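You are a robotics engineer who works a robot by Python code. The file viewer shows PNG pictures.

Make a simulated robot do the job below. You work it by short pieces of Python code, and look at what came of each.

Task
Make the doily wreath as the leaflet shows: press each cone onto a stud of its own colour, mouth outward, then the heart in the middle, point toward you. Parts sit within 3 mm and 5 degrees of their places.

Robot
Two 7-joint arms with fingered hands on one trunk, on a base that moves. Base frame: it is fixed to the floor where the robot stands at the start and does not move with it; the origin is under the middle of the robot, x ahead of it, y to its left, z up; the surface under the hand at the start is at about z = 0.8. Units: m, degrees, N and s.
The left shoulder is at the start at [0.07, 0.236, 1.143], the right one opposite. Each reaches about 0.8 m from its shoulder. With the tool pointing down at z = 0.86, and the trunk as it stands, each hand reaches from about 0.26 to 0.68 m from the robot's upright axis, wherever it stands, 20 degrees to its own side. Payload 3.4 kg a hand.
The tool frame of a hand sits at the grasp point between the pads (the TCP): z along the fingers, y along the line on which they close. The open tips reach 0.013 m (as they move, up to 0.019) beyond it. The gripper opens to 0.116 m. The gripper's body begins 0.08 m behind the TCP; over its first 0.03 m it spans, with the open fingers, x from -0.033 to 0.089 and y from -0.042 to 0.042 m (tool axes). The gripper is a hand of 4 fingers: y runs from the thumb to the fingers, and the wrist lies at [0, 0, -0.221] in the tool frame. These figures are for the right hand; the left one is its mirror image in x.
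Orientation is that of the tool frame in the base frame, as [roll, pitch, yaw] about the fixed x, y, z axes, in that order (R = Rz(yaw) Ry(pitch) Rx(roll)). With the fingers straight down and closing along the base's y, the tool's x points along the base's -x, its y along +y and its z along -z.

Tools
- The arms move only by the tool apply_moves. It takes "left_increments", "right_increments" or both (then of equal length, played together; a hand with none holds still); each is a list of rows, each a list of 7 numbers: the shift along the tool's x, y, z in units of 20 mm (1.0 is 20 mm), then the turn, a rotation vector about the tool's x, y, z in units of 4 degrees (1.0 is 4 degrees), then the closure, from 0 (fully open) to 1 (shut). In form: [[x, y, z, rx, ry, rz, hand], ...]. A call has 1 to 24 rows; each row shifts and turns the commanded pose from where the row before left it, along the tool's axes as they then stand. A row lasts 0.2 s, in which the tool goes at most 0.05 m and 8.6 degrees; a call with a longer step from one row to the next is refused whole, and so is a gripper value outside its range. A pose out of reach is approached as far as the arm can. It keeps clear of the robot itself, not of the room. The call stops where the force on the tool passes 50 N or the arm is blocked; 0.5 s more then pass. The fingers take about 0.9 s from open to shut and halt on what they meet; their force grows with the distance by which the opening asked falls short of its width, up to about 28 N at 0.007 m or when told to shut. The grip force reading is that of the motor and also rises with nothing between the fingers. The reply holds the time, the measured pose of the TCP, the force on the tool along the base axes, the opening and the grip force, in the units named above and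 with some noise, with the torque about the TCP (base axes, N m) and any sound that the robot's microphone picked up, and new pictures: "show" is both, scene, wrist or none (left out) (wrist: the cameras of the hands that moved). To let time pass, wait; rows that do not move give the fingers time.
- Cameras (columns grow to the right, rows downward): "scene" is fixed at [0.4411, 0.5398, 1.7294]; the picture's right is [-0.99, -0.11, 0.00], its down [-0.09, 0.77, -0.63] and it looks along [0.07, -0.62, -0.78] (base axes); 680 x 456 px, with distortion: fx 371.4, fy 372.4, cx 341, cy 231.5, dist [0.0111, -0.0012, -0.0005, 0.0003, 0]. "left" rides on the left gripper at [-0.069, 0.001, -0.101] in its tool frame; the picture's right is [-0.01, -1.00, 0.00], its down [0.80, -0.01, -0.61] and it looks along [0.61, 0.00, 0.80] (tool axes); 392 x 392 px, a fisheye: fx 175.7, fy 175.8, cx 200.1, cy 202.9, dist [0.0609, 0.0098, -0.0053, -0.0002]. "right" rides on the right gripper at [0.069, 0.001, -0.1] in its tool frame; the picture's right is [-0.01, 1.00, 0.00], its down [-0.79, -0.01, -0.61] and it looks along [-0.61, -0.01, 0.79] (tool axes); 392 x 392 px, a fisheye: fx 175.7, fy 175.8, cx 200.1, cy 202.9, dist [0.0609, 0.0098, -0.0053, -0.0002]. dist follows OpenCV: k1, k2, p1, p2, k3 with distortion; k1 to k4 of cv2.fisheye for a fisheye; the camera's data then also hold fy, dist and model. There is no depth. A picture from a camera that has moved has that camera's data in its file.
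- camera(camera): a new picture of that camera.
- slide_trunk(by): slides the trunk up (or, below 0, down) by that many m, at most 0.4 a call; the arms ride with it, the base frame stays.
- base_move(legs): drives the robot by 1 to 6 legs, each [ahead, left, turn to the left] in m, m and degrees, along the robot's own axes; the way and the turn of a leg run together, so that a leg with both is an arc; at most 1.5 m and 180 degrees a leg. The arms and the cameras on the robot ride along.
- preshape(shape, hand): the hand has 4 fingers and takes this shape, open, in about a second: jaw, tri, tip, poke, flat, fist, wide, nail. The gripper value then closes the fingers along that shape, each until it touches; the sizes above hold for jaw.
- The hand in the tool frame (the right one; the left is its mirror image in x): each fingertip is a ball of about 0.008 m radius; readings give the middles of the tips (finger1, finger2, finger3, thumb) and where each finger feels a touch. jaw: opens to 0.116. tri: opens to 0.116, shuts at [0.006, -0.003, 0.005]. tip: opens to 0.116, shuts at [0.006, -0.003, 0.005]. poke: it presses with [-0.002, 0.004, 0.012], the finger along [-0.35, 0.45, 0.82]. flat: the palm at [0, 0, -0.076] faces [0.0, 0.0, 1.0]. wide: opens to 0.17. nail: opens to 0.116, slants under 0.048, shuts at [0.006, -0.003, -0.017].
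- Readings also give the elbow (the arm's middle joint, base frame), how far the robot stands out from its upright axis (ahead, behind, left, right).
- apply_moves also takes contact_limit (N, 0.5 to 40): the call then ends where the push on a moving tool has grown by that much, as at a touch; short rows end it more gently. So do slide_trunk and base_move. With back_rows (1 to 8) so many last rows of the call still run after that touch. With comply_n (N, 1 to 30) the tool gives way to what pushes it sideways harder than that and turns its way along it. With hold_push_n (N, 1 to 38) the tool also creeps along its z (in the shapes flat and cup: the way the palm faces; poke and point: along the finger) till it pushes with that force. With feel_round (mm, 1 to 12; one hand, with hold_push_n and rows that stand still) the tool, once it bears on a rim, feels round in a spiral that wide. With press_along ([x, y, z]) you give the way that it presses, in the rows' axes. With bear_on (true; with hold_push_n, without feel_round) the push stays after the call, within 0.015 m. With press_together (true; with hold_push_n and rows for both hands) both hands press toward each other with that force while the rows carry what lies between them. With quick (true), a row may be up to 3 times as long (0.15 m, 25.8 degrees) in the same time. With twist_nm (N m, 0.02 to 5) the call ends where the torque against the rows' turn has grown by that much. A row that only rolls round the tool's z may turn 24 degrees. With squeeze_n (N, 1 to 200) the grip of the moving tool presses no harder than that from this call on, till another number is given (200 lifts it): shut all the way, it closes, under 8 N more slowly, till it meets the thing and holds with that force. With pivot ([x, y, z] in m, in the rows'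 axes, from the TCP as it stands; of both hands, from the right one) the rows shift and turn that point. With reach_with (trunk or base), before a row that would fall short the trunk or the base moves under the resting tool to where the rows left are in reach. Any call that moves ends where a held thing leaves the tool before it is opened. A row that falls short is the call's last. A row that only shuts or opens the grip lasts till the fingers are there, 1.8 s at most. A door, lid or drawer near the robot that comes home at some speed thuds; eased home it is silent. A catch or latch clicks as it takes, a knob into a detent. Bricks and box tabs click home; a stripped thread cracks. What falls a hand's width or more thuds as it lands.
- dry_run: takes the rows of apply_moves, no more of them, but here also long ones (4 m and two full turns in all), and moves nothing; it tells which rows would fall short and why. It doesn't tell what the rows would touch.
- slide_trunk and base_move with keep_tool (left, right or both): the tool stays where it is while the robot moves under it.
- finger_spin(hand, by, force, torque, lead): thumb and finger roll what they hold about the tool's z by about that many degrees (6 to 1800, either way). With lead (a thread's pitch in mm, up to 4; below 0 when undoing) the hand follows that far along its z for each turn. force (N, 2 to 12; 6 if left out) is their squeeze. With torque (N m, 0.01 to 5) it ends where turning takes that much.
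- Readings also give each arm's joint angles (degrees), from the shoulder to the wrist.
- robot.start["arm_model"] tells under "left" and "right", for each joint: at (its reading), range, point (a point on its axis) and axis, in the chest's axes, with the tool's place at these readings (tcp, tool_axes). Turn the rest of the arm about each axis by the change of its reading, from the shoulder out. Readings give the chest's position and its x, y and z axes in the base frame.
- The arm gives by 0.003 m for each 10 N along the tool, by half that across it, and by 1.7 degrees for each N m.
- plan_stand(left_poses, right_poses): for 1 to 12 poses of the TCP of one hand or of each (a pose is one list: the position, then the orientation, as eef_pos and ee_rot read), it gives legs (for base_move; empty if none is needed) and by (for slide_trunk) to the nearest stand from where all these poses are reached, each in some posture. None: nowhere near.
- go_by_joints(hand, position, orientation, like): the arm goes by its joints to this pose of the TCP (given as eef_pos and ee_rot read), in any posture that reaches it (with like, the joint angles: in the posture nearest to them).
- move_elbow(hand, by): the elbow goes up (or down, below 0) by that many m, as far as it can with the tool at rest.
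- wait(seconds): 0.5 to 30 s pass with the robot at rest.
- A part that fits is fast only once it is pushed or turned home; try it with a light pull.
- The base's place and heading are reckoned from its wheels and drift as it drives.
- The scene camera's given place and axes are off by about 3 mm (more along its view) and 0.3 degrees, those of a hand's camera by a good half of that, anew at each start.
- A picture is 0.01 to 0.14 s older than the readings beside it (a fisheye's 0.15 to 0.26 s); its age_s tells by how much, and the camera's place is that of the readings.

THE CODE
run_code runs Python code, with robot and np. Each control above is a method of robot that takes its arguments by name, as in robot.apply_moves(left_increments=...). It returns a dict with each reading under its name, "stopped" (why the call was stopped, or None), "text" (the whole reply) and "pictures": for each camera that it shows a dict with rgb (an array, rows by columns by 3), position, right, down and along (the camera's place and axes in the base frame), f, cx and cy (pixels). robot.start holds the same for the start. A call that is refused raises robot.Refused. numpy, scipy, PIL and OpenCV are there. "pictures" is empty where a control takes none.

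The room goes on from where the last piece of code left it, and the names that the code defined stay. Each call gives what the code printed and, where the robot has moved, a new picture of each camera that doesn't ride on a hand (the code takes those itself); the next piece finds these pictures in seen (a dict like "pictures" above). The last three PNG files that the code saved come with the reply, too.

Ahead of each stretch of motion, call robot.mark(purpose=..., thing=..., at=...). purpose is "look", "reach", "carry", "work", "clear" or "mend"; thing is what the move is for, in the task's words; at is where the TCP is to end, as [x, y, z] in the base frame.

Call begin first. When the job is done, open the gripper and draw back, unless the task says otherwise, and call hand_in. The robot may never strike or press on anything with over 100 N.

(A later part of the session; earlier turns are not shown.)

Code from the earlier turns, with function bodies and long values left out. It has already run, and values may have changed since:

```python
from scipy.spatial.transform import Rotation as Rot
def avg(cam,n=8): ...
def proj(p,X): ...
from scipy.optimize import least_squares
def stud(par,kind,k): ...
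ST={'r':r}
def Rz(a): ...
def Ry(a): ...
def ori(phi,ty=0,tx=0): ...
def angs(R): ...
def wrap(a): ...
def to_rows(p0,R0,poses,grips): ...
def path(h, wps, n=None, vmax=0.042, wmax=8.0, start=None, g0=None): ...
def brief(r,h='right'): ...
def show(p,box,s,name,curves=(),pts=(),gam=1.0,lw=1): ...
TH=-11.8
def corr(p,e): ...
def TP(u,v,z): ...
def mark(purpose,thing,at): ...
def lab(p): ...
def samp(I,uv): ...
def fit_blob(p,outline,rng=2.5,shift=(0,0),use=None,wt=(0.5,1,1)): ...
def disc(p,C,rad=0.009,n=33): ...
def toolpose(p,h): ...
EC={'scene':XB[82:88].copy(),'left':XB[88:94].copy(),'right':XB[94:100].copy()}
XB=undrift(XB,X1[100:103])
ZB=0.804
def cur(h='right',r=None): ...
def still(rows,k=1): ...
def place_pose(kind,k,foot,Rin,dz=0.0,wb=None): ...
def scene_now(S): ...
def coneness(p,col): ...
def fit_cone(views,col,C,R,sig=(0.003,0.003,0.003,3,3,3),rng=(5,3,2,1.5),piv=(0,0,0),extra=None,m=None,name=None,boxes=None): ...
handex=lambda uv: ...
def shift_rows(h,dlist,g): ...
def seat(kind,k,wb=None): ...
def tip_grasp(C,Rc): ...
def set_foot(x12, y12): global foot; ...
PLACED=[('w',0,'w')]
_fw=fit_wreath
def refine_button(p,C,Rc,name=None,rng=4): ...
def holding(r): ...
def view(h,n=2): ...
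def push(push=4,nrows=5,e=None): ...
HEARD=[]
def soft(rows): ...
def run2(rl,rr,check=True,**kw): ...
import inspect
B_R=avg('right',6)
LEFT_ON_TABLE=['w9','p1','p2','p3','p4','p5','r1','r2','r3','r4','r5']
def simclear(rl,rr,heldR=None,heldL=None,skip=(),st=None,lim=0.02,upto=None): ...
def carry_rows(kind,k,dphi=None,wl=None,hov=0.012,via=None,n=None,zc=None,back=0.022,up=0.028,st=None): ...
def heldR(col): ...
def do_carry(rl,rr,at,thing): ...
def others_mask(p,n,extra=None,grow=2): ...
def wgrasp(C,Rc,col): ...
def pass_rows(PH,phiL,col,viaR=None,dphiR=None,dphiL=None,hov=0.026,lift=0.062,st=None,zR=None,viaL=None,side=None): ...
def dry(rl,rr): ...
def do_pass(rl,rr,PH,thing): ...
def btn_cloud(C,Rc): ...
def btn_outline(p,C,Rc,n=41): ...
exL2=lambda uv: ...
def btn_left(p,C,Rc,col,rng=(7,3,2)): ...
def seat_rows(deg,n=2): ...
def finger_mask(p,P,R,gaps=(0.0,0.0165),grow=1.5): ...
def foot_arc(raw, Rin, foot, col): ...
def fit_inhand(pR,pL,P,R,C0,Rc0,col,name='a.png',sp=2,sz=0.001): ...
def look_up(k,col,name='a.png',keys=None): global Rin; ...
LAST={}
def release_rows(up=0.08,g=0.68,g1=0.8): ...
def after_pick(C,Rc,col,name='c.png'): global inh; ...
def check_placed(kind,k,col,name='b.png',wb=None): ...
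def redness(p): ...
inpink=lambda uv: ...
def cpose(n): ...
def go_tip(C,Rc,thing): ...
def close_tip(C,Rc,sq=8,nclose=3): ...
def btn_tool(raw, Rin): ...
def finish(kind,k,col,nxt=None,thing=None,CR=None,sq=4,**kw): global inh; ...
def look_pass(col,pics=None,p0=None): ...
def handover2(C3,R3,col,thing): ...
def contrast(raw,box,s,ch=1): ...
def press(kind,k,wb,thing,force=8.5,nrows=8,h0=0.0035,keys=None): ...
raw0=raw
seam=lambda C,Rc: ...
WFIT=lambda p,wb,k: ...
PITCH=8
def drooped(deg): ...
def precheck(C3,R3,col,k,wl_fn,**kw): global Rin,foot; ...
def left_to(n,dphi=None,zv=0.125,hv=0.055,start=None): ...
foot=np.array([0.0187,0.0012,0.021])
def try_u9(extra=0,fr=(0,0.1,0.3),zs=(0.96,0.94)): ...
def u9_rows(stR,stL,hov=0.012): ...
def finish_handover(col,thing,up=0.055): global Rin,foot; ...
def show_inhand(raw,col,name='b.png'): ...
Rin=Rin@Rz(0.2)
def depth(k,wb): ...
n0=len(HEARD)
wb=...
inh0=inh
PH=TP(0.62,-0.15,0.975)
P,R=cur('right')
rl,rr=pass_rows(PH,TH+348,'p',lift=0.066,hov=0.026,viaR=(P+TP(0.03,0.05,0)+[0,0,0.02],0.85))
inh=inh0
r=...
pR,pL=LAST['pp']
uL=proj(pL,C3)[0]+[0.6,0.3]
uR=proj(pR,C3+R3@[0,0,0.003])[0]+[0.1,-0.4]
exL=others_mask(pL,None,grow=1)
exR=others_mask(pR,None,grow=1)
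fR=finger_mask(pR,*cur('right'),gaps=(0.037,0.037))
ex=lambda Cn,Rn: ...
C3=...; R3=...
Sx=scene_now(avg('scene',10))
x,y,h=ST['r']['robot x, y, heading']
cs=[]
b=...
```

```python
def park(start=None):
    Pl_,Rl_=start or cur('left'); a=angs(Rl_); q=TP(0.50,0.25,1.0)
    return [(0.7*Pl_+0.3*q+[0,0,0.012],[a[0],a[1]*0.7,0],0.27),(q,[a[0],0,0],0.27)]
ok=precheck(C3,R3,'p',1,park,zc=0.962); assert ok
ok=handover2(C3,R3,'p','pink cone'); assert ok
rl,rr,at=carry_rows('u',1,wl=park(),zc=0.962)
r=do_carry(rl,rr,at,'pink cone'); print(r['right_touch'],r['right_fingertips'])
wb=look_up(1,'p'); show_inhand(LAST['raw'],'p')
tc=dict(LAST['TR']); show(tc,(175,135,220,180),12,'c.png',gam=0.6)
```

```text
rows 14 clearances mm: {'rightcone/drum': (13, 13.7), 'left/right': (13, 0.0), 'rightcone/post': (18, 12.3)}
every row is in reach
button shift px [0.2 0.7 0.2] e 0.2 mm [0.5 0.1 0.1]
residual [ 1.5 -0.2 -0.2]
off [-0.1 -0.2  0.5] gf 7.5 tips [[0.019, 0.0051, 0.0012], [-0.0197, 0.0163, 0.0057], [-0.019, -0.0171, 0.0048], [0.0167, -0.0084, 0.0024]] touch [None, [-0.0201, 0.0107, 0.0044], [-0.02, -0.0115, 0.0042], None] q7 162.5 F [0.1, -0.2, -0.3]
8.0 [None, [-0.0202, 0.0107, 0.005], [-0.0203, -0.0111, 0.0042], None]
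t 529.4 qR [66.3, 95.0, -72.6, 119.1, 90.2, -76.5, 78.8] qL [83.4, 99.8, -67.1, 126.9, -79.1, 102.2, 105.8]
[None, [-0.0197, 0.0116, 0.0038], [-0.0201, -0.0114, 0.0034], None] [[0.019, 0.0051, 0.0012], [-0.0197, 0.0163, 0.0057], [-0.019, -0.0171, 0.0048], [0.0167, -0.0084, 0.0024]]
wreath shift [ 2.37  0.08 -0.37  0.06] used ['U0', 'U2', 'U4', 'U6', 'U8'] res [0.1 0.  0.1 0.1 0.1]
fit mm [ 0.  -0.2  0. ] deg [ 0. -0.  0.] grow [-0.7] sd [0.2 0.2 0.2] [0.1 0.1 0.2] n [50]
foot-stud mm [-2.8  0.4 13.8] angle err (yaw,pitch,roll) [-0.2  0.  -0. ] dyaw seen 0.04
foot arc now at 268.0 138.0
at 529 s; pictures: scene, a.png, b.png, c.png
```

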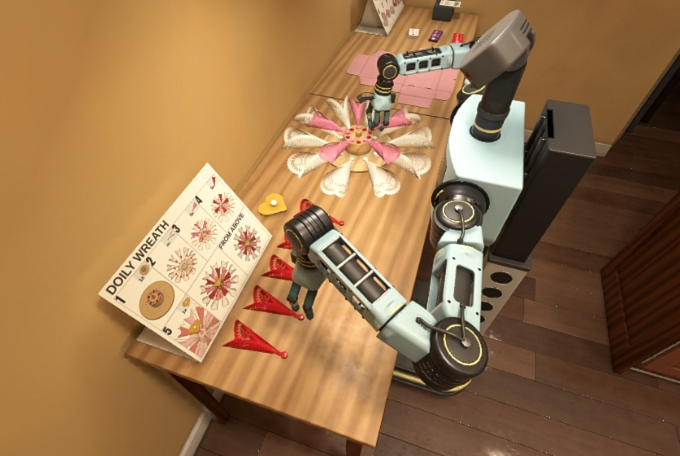

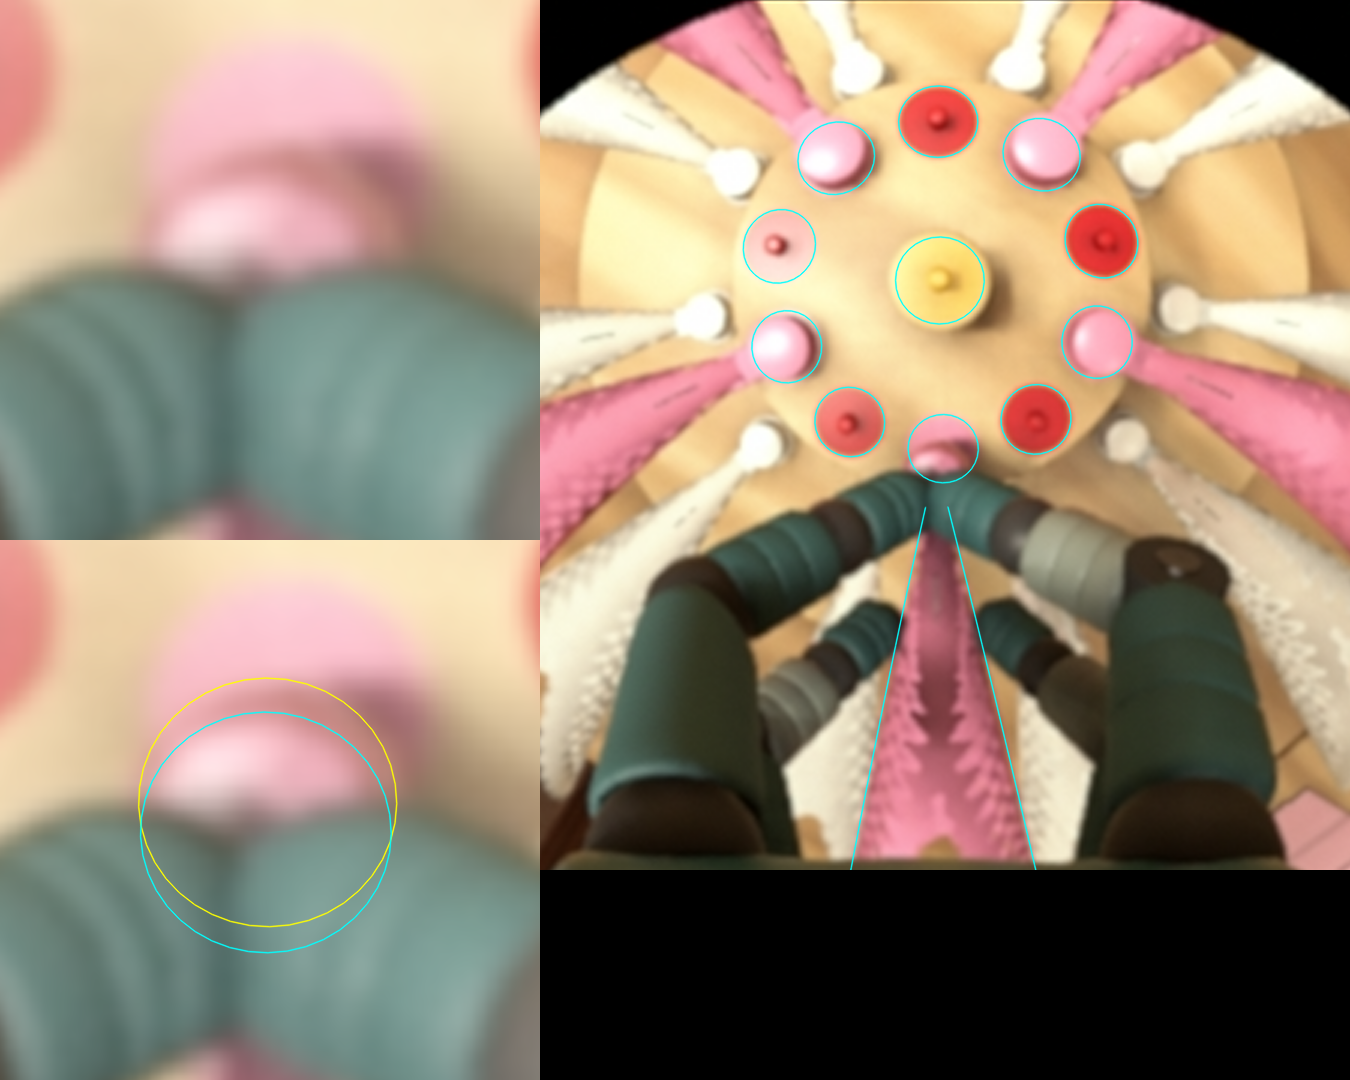

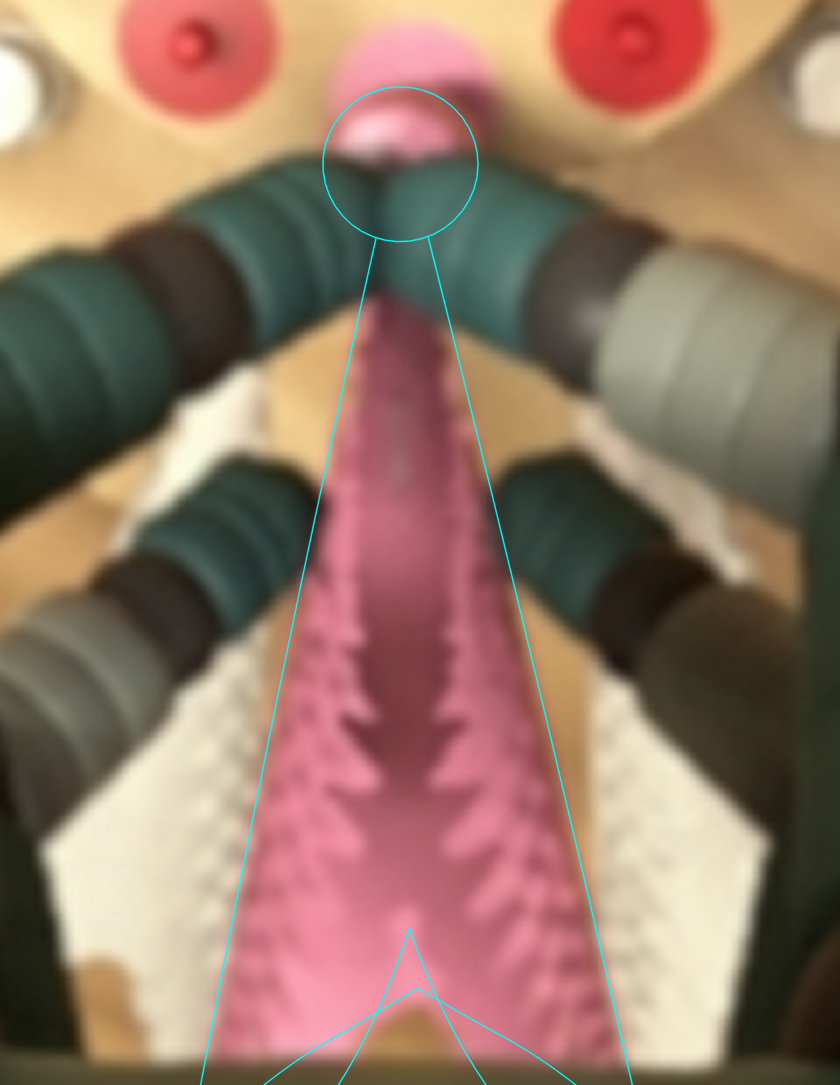

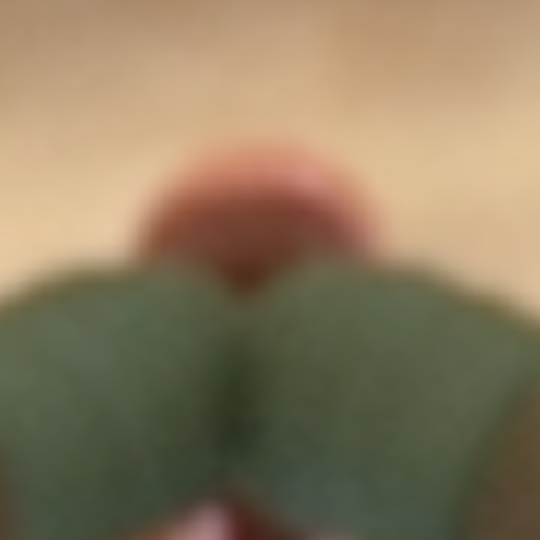

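```python
set_foot(261,145)
ok,wb=press('u',1,wb,'pink cone',force=11,nrows=9); print(ok); brief(ST['r'])
XB[74]+=0.0018
if ok: finish('u',1,'p',None,'pink cone',up=0.085)
else: wb=depth(1,wb)
```

```text
foot [0.0182 0.0001 0.021 ]
wreath shift [ 0.2  -0.64 -1.12  0.03] used ['U0', 'U2', 'U4', 'U6', 'U8'] res [0.1 0.1 0.1 0.1 0.1]
before press: stud-foot [ 0.5 -0.1 -4.6] F [1.0, 1.0, 0.1]
** heard: snap
['right_contact_force: [0.6, -0.3, 11.4]', 'right_mean force: [0.78, -0.17, 10.0]', 'right_touch: [-, [-0.0196, 0.011, 0.0037], [-0.0197, -0.011, 0.0052], [0.0183, -0.006, 0.0081]]', 'heard: snap']
True
t 532.3 stopped None pos [0.4507, -0.6448, 0.8776] ang [24.2  7.3  0. ] F [0.6, -0.3, 11.4] T [0.03, -0.01, 0.05] gap 0.0131 gf 8.1
   tips [[0.019, 0.0051, 0.0012], [-0.0197, 0.0163, 0.0057], [-0.0193, -0.0161, 0.0041], [0.0167, -0.0084, 0.0024]] q [64.9, 93.9, -73.5, 117.8, 88.9, -74.4, 78.7] base [0.1418, -0.1814, -11.1]
   >> right_mean force: [0.78, -0.17, 10.0]
   >> right_touch: [-, [-0.0196, 0.011, 0.0037], [-0.0197, -0.011, 0.0052], [0.0183, -0.006, 0.0081]]
   >> right joints allow a turn about the tool's z of: [90.0, -250.0]
   >> heard: snap
t 534.4 elbows [0.1361, -0.7033, 1.1442] [0.2909, 0.3089, 1.1558] q7 80.4 105.8
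wreath shift [-0.56  0.65  2.01 -0.12] used ['U0', 'U2', 'U4', 'U6', 'U8', 'C0'] res [0.2 0.  0.1 0.1 0.2 0.4]
button off seat mm (radial, side) [ 1.1 -0.1]
fit mm [ 1.2 -0.3  0.2] deg [-1.1 -1.9  0. ] grow [-0.1] sd [0.4 0.2 0.3] [0.6 0.3 0.2] n [153]
at 534 s; pictures: scene, b.png
```

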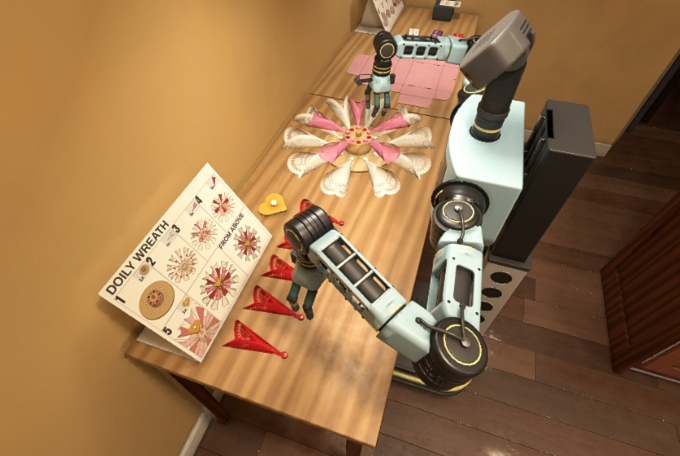

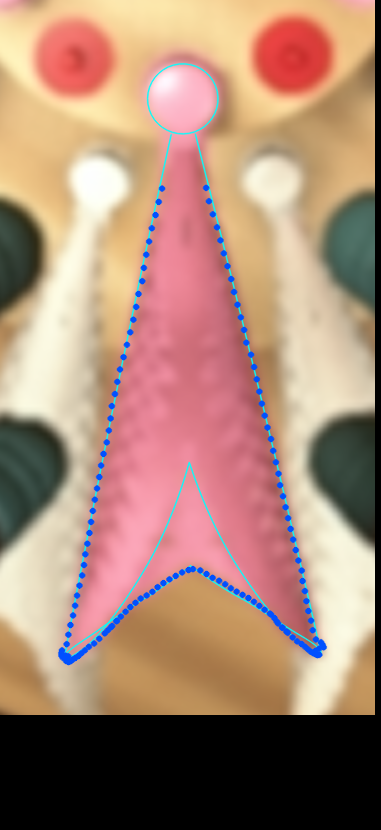

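```python
PICS={'hover':corr(LAST['raw'],EC['right']),'pre':corr(LAST['pre'],EC['right']),'up':LAST['chk'][0],'B':corr(B_R,EC['right']),'A7':corr(raw0,EC['right'])}
import io,contextlib
def quiet(f,*a,**k):
    with contextlib.redirect_stdout(io.StringIO()): return f(*a,**k)
obs=[]
for nm,p in PICS.items():
    keys=['U0','U2','U4','U6','U8']; w=quiet(_fw,p,keys=keys,maxv=170); X=stud(w,'c',0); o=disc(p,X,0.0095,41); x,e=fit_blob(p,o,rng=2.5,wt=(0.3,0.5,1)); 
    print(nm,'C0 shift',x.round(2),round(e,2),'cam rel',(p['position']-X).round(3)); obs.append((p,w,proj(p,X)[0]+x[:2]))
    if nm in('hover','pre','up'):
        for k in(1,3,5,7,9):
            if nm!='up' and k==1: continue
            C,Rc=seat('u',k,w); o=btn_outline(p,C,Rc); t=proj(p,C+Rc@[0.01,0,0])[0]-proj(p,C)[0]; t/=np.linalg.norm(t)
            x,e=fit_blob(p,o,rng=2.5,use=lambda n:n@t<0.6,wt=(0.3,1,1)); print('    U',k,x.round(2),round(e,2),'radial',round(x[:2]@t,2))
def f(x): return np.concatenate([proj(p,stud(w,'c',0)+x*1e-3)[0]-u for p,w,u in obs])
s=least_squares(f,np.zeros(3)); print(s.x,s.fun.round(2))
p=PICS['hover']; w=obs[0][1]; show(p,(120,20,280,170),7,'a.png',[btn_outline(p,*seat('u',k,w)) for k in(3,5,7,9)]+[disc(p,stud(w,'c',0)+s.x*1e-3,0.0095),disc(p,np.array([w[0],w[1],w[6]-0.0008]),0.0545,90)])
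```

```text
hover C0 shift [0.8 0.2 0.5] 0.34 cam rel [-0.009 -0.005  0.122]
    U 3 [-0.43 -0.02  1.76] 0.07 radial -0.4
    U 5 [-0.15  0.32  1.91] 0.1 radial -0.34
    U 7 [0.31 0.47 1.63] 0.23 radial -0.56
    U 9 [-0.96  0.35  1.07] 0.12 radial 1.02
pre C0 shift [1.16 0.24 0.69] 0.44 cam rel [-0.006 -0.006  0.113]
    U 3 [-0.5  -0.11  1.78] 0.16 radial -0.51
    U 5 [-0.31  0.42  1.94] 0.15 radial -0.52
    U 7 [0.49 0.69 1.81] 0.21 radial -0.84
    U 9 [-0.98  0.41  1.01] 0.16 radial 1.06
up C0 shift [0.64 0.13 0.36] 0.14 cam rel [ 0.001 -0.003  0.186]
    U 1 [-0.2  -0.05  1.09] 0.13 radial -0.05
    U 3 [-0.15 -0.05  1.2 ] 0.12 radial -0.16
    U 5 [-0.05  0.13  1.32] 0.12 radial -0.13
    U 7 [-0.2  -0.1   1.09] 0.14 radial 0.2
    U 9 [-0.36  0.17  0.89] 0.12 radial 0.4
B C0 shift [-0.53 -0.18  0.17] 0.2 cam rel [0.029 0.033 0.149]
A7 C0 shift [0.49 0.53 0.3 ] 0.25 cam rel [-0.017 -0.007  0.108]
[ 0.1754388  -0.48647784  0.1445985 ] [-0.   -0.17 -0.3  -0.21 -0.11 -0.1  -0.13 -0.1  -0.3   0.33]
at 534 s; pictures: a.png
```

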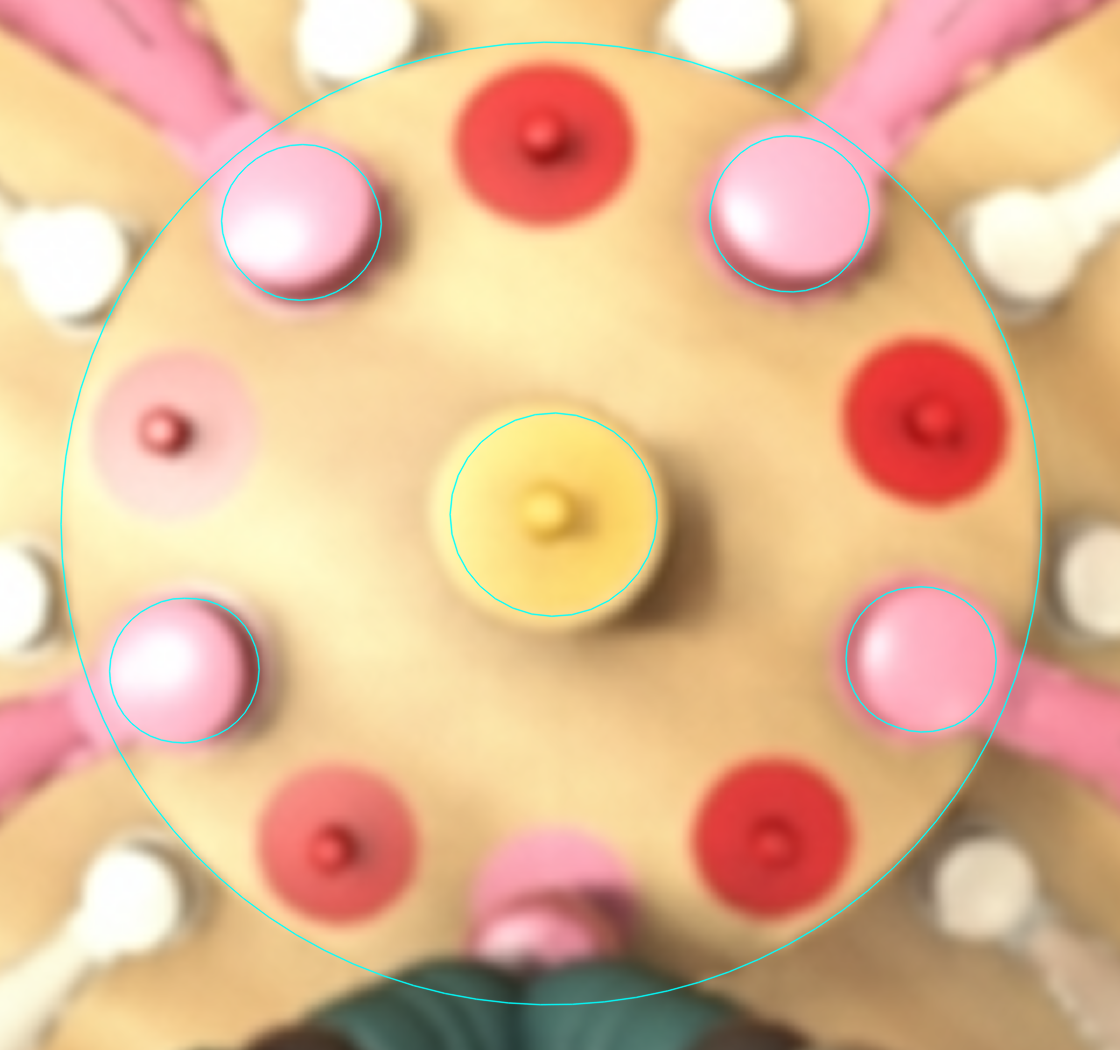

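```python
def wfit(p,wb=None,skip=(),only=None,rngs=(4,2.5,1.5),name=None,maxv=168,verbose=True):
    w0=(XB[74:82] if wb is None else wb).copy(); used={b%10 for a,b,c in PLACED if a=='u'}; cn=coneness(p,'p'); Lb=lab(p)
    def mk(x): w=w0.copy(); w[0]+=x[0]; w[1]+=x[1]; w[[4,6,7]]+=x[2]; w[2]+=x[3]; return w
    K=[];A=[]
    for k in (range(10) if only is None else only):
        if k in skip: continue
        t=np.arange(0,360,9.) if k not in used else np.arange(75,286,9.)
        K+=[k]*len(t); A+=list(t)
    K=np.array(K); A=np.array(A); red=(K%2==0).astype(float)
    def pts(w,K,A,rad=0.0095):
        a=np.radians(w[2]+36*K); b=a+np.radians(A); return np.c_[w[0]+w[5]*np.cos(a)+rad*np.cos(b),w[1]+w[5]*np.sin(a)+rad*np.sin(b),np.full(len(K),w[6])]
    x=np.zeros(6); sig=np.array([0.005,0.005,0.003,0.7,0.5,0.5])
    for rg in rngs:
        w=mk(x); uv=proj(p,pts(w,K,A)); N=proj(p,pts(w,K,A,0.0105))-uv; N/=np.linalg.norm(N,axis=1)[:,None]; g0=x[4]*red+x[5]*(1-red); uv=uv+g0[:,None]*N
        t=np.arange(-rg-1,rg+1+1e-6,0.25); q=uv[:,None]+t[None,:,None]*N[:,None]; v=samp(cn,q)[...,0]; g=v[:,:-8]-v[:,8:]; tt=t[4:-4]; am=g.argmax(1); kk=np.clip(am,1,len(tt)-2); i=np.arange(len(uv))
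        a,b,c=g[i,kk-1],g[i,kk],g[i,kk+1]; off=np.clip(0.5*(a-c)/np.minimum(a-2*b+c,-1e-9),-1,1); dd=tt[kk]+0.25*off
        ok=(am>0)&(am<len(tt)-1)&(b>4)&(uv[:,1]<maxv)&(uv[:,1]>4)&(np.hypot(uv[:,0]-196,uv[:,1]-196)<192)&(samp(Lb,uv+2*N)[:,0]>22); T_=(uv+dd[:,None]*N)[ok]; wt=np.minimum(b/10,1)[ok]
        def f(x):
            e=(((proj(p,pts(mk(x),K[ok],A[ok]))-T_)*N[ok]).sum(1)+(x[4]*red+x[5]*(1-red))[ok])*wt/0.35
            return np.r_[np.sign(e)*np.sqrt(2*np.log1p(e**2/2)),x/sig]
        x=least_squares(f,x,x_scale=sig).x
    w=mk(x)
    if verbose: print('wfit',(x*[1e3,1e3,1e3,1,1,1]).round(2),'n',ok.sum(),'rms',np.sqrt(np.mean(f(x)[:-6]**2)).round(2))
    if name: show(p,(110,10,290,180),6,name,[disc(p,stud(w,'u',k),0.0095) for k in range(10)],[T_])
    return w
PL0=list(PLACED)
for nm in('hover','pre','up'):
    p=PICS[nm]; sk=() if nm=='up' else (1,); w=quiet(_fw,p,keys=['U0','U2','U4','U6','U8'],maxv=170); print(nm)
    for lbl,only in(('all',None),('covered only',(1,3,5,7,9)),('free only',(0,2,4,6,8))):
        w2=wfit(p,wb=w+[0.001,-0.001,0,0,0,0,0,0],skip=sk,only=only,verbose=False,name='a.png' if (nm,lbl)==('pre','all') else None); print('   ',lbl,((stud(w2,'u',1)-stud(w,'u',1))*1e3).round(2),(w2[2]-w[2]).round(2))
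```

```text
hover
    all [0.04 0.05 0.11] -0.02
    covered only [-0.21  0.52  2.35] -0.21
    free only [ 0.03 -0.01 -0.03] -0.01
pre
    all [ 0.04  0.03 -0.02] -0.03
    covered only [-0.21  0.54  2.23] -0.21
    free only [ 0.02  0.01 -0.1 ] -0.03
up
    all [-0.02  0.1   0.56] -0.0
    covered only [-0.17  0.34  2.74] -0.02
    free only [ 0.04 -0.01  0.13] -0.02
at 534 s; pictures: a.png
```

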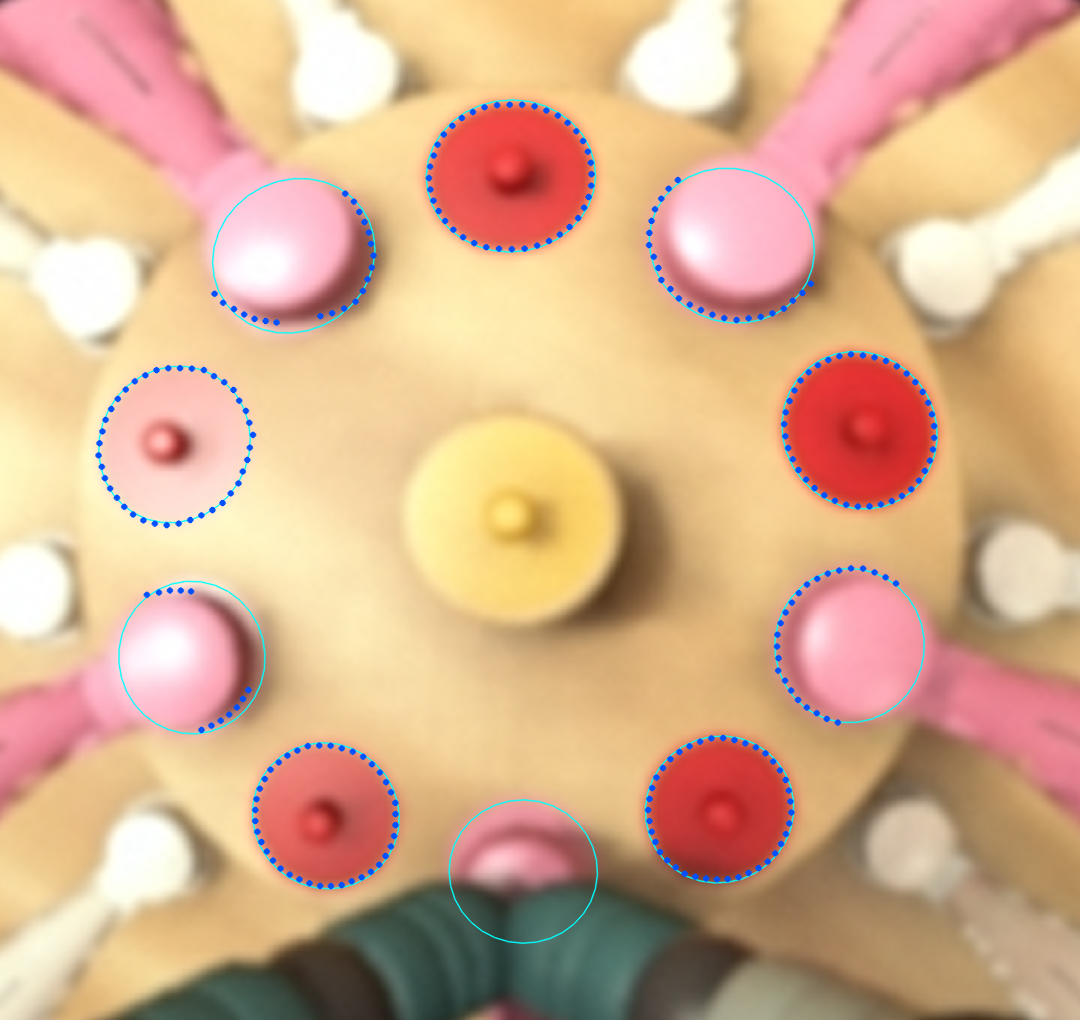

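```python
src=inspect.getsource(wfit).replace("def wfit(p,wb=None,skip=(),","def wfit(p,wb=None,tgt=None,skip=(),").replace("        K+=[k]*len(t)","        if k==tgt: t=np.arange(128,233,5.)\n        K+=[k]*len(t)").replace("sig=np.array([0.005,0.005,0.003,0.7,0.5,0.5])","sig=np.array([0.005,0.005,0.001,0.25,0.3,0.3])"); exec(src)
for nm in('hover','pre'):
    p=PICS[nm]; w=quiet(_fw,p,keys=['U0','U2','U4','U6','U8'],maxv=170); w2=wfit(p,wb=w+[0.001,-0.001,0,0,0,0,0,0],tgt=1,only=(1,3,5,7,9),verbose=False); print(((stud(w2,'u',1)-stud(w,'u',1))*1e3).round(2),(w2[2]-w[2]).round(2))
WFIT=lambda p,wb,k:wfit(p,wb=wb,tgt=k,rngs=(3,2,1.5))
def direct_rows(n,dphi=None,zc=0.965,hov=0.028,fr=(0.2,0.96),C=None):
    Pt,Rt=tip_grasp(*cpose(n)); P,R=cur('right'); a0=angs(R); a1=angs(Rt)
    dR=wrap(a1[0]-a0[0]) if dphi is None else wrap(a1[0]-a0[0]-dphi)+dphi
    dv=P-Pt; dv[2]=0; L=np.linalg.norm(dv); dv/=L
    q1=P-dv*0.3*L; q1[2]=max(zc,P[2]); q2=Pt+dv*0.04; q2[2]=0.905
    W=[(q1,[a0[0]+0.35*dR,a0[1],0],0.68,0.35*dR),(q2,[a1[0]-0.04*dR,a1[1],0],0.68,0.61*dR),(Pt+[0,0,hov],a1,0.68,0.04*dR)]
    print('dR',round(dR)); return soft(path('right',W,start=(P,R))[0]),Pt
def look_direct(n):
    p=view('right',4); P,R=cur('right'); ex=others_mask(p,n,grow=1); fR=finger_mask(p,P,R,gaps=(0.037,0.037))
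    C,Rc=fit_cone([(p,lambda uv:ex(uv)|fR(uv))],n[0],*cpose(n),sig=(0.004,0.004,0.0005,0.3,0.3,1.5),rng=(6,4,2,1.5),name='a.png')
    C[2]=ZB; C2=refine_button(p,C,Rc,'c.png'); dr=C2-p['position']; C2=p['position']+dr*(ZB-p['position'][2])/dr[2]
    print('vs map',(Rc.T@(C2-cpose(n)[0])*1e3).round(1)); return C2,Rz(np.degrees(np.arctan2(Rc[1,0],Rc[0,0])))
rr,Pt=direct_rows('r1'); b=simclear(None,rr)
if dry(None,rr) and min(v[0] for v in b.values())>0.004:
    mark('reach','red cone',Pt); r=run2(None,still(rr,2)); print(r['right_joint angles'])
    C3,R3=look_direct('r1')
```

```text
[0.01 0.46 1.54] -0.19
[0.09 0.46 1.22] -0.24
dR 144
rows 24 clearances mm: {}
every row is in reach
[71.2, 11.9, -82.0, 88.8, 79.3, -95.2, -14.0]
fit mm [-0.4  0.3  0. ] deg [ 0.  -0.1  1.1] grow [-0.3] sd [0.6 0.3 0.5] [0.3 0.2 0.2] n [95]
button shift px [-0.2 -0.8  0.5] e 0.18 mm [-0.7 -0.1 -0.1]
vs map [-1.1  0.2  0. ]
at 541 s; pictures: scene, a.png, c.png
```

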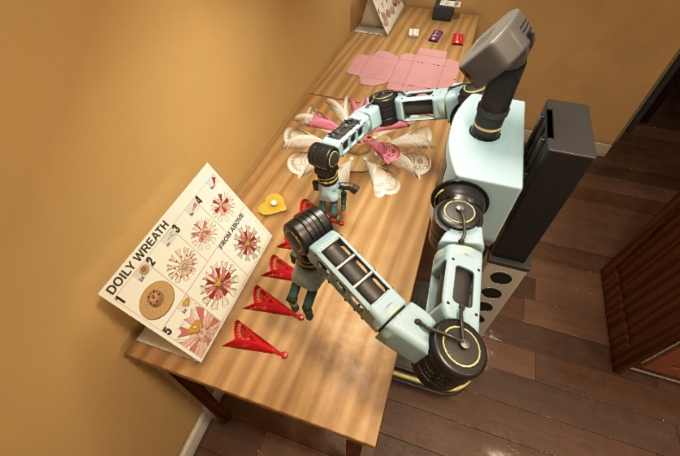

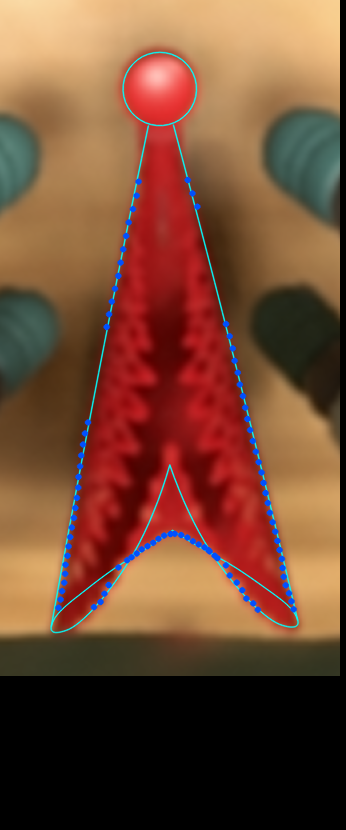

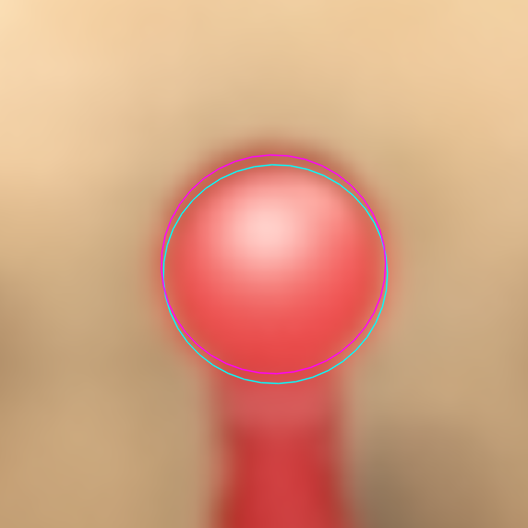

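```python
def red_rows(k,st,dphi=None,zc=0.962,hov=0.012,frs=(0.03,0.5),back=0.022):
    P,R=st; Ph,Rh=place_pose('u',k,foot,Rin,hov); dv=Ph-P; dv[2]=0; L=np.linalg.norm(dv); u_=dv/L
    via=[(P+[0,0,0.015],0.0),(P+[0,0,0.075]+0.012*u_,frs[0]),(np.r_[(P+u_*0.38*L)[:2],zc+0.004],frs[1])]
    rl,rr,at=carry_rows('u',k,dphi=dphi,via=via,zc=zc,st={'right':st},hov=hov,back=back); return rr,at
def red_check(C3,R3,n,k,**kw):
    global foot,Rin
    foot=np.array([0.0187,0.0012,0.021]); Rin=ori(180,PITCH-0.5).T; st={'right':tip_grasp(C3,R3),'left':cur('left')}
    rr,at=red_rows(k,st['right'],**kw); b=simclear(None,rr,heldR=heldR('r'),st=st,skip=(n,)); P,R=cur('right')
    return dry(None,to_rows(P,R,[st['right']],[0.7])+rr) and min(v[0] for v in b.values())>0.004
def red_take(C3,R3,n,k,**kw):
    global foot,Rin
    r=go_tip(C3,R3,'red cone'); r=close_tip(C3,R3); assert holding(r); LEFT_ON_TABLE.remove(n)
    TR_=avg('right',1); P,R=toolpose(TR_,'right'); t=np.array(r['right_fingertips']); yb=(t[1,1]+t[2,1])/2+0.0009
    Rin=R.T@R3@Ry(0.5); foot=np.array([0.0187,yb,0.021]); print('in hand',angs(Rin.T).round(1),(R.T@(C3-[0,0,0.004]-P)).round(4))
    rr,at=red_rows(k,(P,R),**kw); r=do_carry(None,rr,at,'red cone'); print(r['right_touch'],r['right_fingertips'])
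    wb=look_up(k,'r'); show_inhand(LAST['raw'],'r'); show(TR_,(175,135,220,180),12,'c.png',gam=0.7); return wb
src=inspect.getsource(look_up).replace("wb=_fw(p,keys=keys,maxv=170)","wb=wfit(p,tgt=k,rngs=(6,3,2,1.5))").replace("gam=0.6","gam=0.9"); exec(src)
assert red_check(C3,R3,'r1',8)
wb=red_take(C3,R3,'r1',8)
```

```text
rows 20 clearances mm: {'right/u7': (4, 19.7), 'rightcone/u7': (6, 19.7), 'rightcone/drum': (12, 19.7), 'rightcone/w7': (17, 19.7), 'right/u9': (19, 19.7)}
every row is in reach
residual [ 1.5 -1.   2.2]
STOPPED stopped in row 4 (right hand): the held thing left the tool; the commanded pose is now the measured one
off [ 0.7  0.7 -3.1] gf 7.1 tips [[0.019, 0.0075, 0.0016], [-0.0188, 0.0154, 0.0049], [-0.0195, -0.0157, 0.0051], [0.0182, -0.0069, 0.0016]] touch [None, [-0.0203, 0.0112, 0.0037], [-0.02, -0.0113, 0.0039], None] q7 -15.2 F [-0.2, 0.6, 0.0]
in hand [179.9   7.3   0.2] [0.0184 0.0006 0.0242]
t 550.6 qR [85.2, 69.5, -89.9, 119.0, 79.9, -90.7, -147.4] qL [88.3, 99.5, -71.5, 126.9, -79.6, 103.0, 105.9]
[None, [-0.0201, 0.0111, 0.004], [-0.0194, -0.0103, 0.0031], None] [[0.0187, 0.0056, 0.0023], [-0.0188, 0.0154, 0.0049], [-0.0195, -0.0157, 0.0051], [0.0188, -0.0056, 0.0032]]
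wfit [-0.82 -0.3  -1.25  0.   -0.45 -0.09] n 297 rms 0.51
fit mm [ 0.1 -0.2  0. ] deg [-0. -0.  0.] grow [-1.6] sd [0.2 0.3 0.2] [0.1 0.1 0.2] n [42]
foot-stud mm [ 0.1  0.9 12.7] angle err (yaw,pitch,roll) [-0.4  0.3  0.1] dyaw seen 0.03
foot arc now at 272.0 138.0
at 551 s; pictures: scene, a.png, b.png, c.png
```

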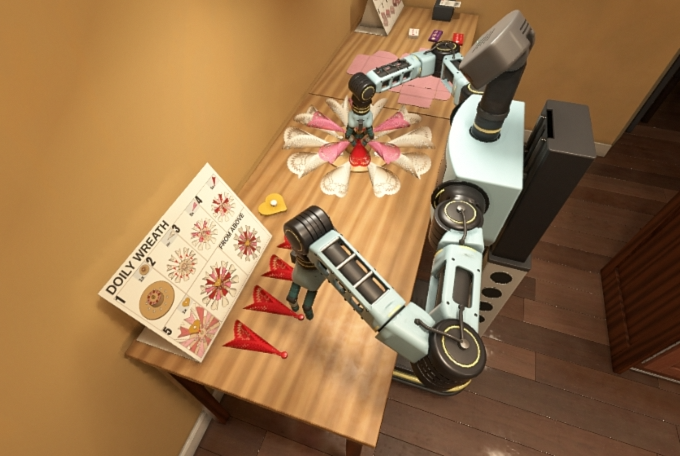

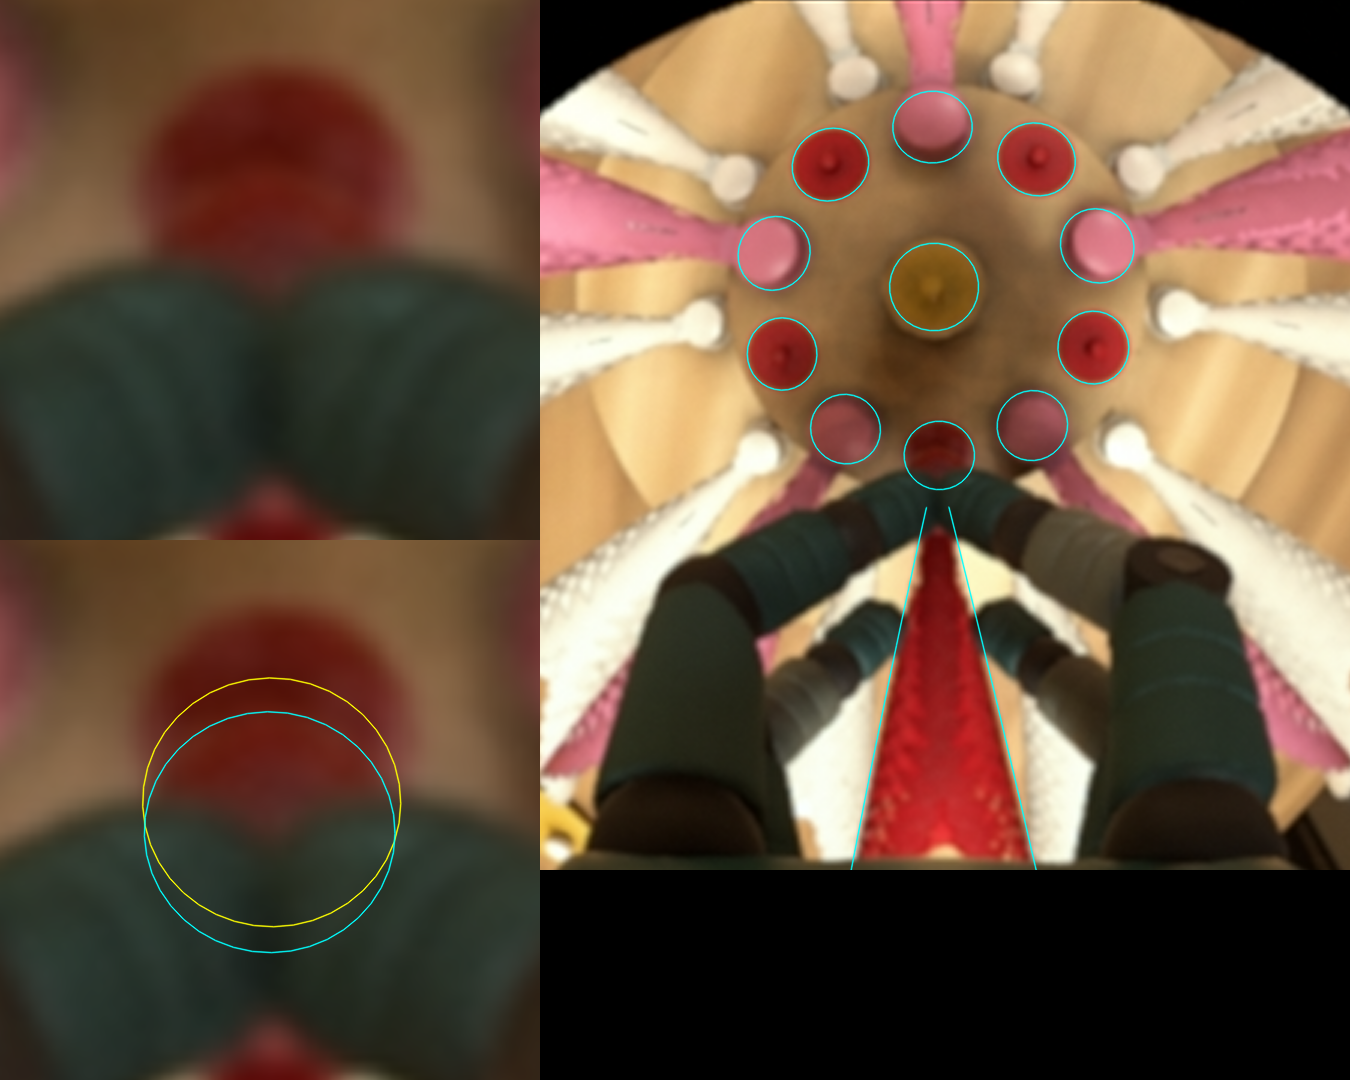

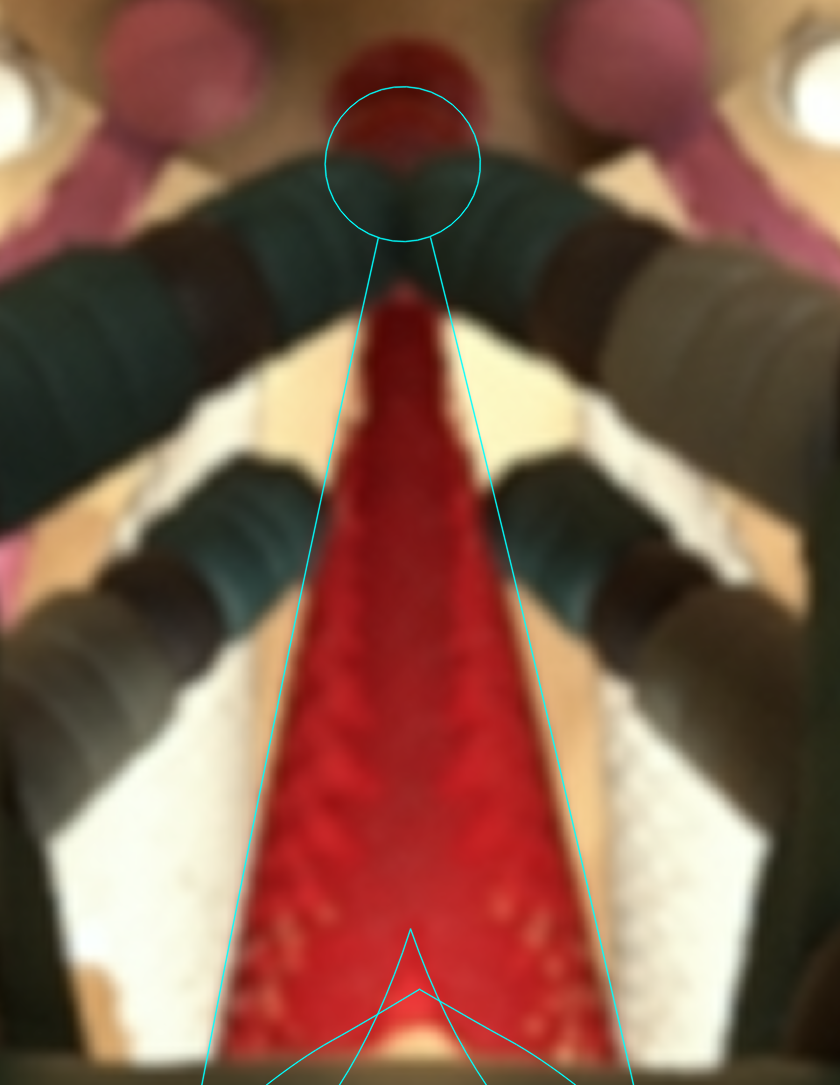

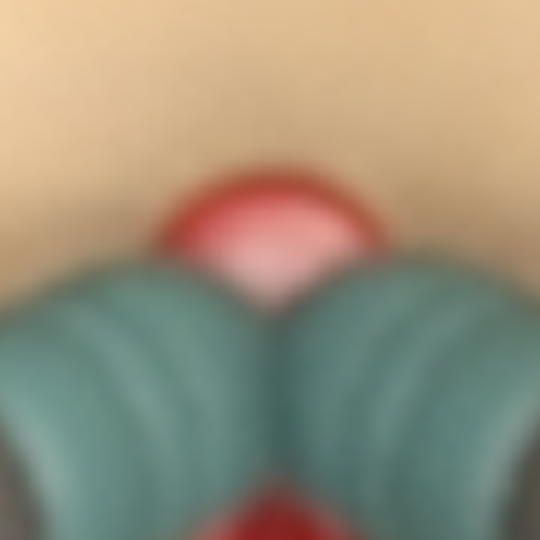

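```python
foot[2]=0.0215; set_foot(274,171)
ok,wb=press('u',8,wb,'red cone',force=11,nrows=9); print(ok); brief(ST['r'])
def release_rows(up=0.08,g=0.68,g1=0.82):
    P,R=cur('right'); a=angs(R); F=max(0,ST['r']['right_contact_force'][2]); un=min(0.004,F*0.00035)
    rows=shift_rows('right',[[0,0,un]],0.86)+shift_rows('right',[[0,0,0.003]],g1)
    rows+=path('right',[(P+[0,0,0.016],a,g1),(P+[0,0,0.04],a,g),(P+[0,0,up],[a[0],a[1]*0.5,0],g)],n=6,start=(P+[0,0,0.003],R),g0=g1)[0]
    return rows,P+[0,0,up]
def check_placed(kind,k,col,name='b.png',wb=None):
    p=view('right',5); w2=wfit(p,wb=wb,maxv=200); C,Rc=seat(kind,k,w2)
    fR=finger_mask(p,*cur('right'),gaps=(0.037,0.037)); LAST['chk']=(p,w2)
    fit_cone([(p,lambda uv:fR(uv)|handex(uv))],col,C,Rc,sig=(0.001,0.001,0.0003,3,3,3),rng=(4,2,1.5),name=name)
if ok: finish('u',8,'r',None,'red cone',up=0.085)
else: wb=depth(8,wb)
```

```text
foot [0.0163 0.0009 0.0215]
wfit [ 0.94 -1.01  1.15  0.06 -0.45 -0.07] n 291 rms 0.48
before press: stud-foot [-0.1 -1.7 -5.8] F [0.5, -0.3, 3.9]
['right_contact_force: [-0.5, 0.0, 10.6]', 'right_mean force: [-0.54, 0.62, 10.02]', 'right_touch: [[0.0158, 0.0039, 0.0077], [-0.0197, 0.0097, 0.0036], [-0.0199, -0.0101, 0.0037], [0.0164, -0.0034, 0.0082]]']
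False
t 553.4 stopped None pos [0.5021, -0.5562, 0.8843] ang [-83.3   7.5   0.3] F [-0.5, 0.0, 10.6] T [-0.22, 0.01, 0.02] gap 0.0102 gf 7.9
   tips [[0.0187, 0.0056, 0.0023], [-0.0188, 0.0154, 0.0049], [-0.0195, -0.0157, 0.0051], [0.0184, -0.0062, 0.0015]] q [84.2, 69.5, -90.3, 118.2, 79.0, -89.6, -148.7] base [0.1418, -0.1814, -11.1]
   >> right_mean force: [-0.54, 0.62, 10.02]
   >> right_touch: [[0.0158, 0.0039, 0.0077], [-0.0197, 0.0097, 0.0036], [-0.0199, -0.0101, 0.0037], [0.0164, -0.0034, 0.0082]]
   >> right joints allow a turn about the tool's z of: [320.0, -20.0]
wfit [-0.24  0.73  0.05 -0.01 -0.45 -0.02] n 295 rms 0.56
stud in tool [0.0174 0.0019 0.0263] foot [0.0163 0.0009 0.0215] hand [-83.4   7.5   0.2]
at 553 s; pictures: scene, a.png
```

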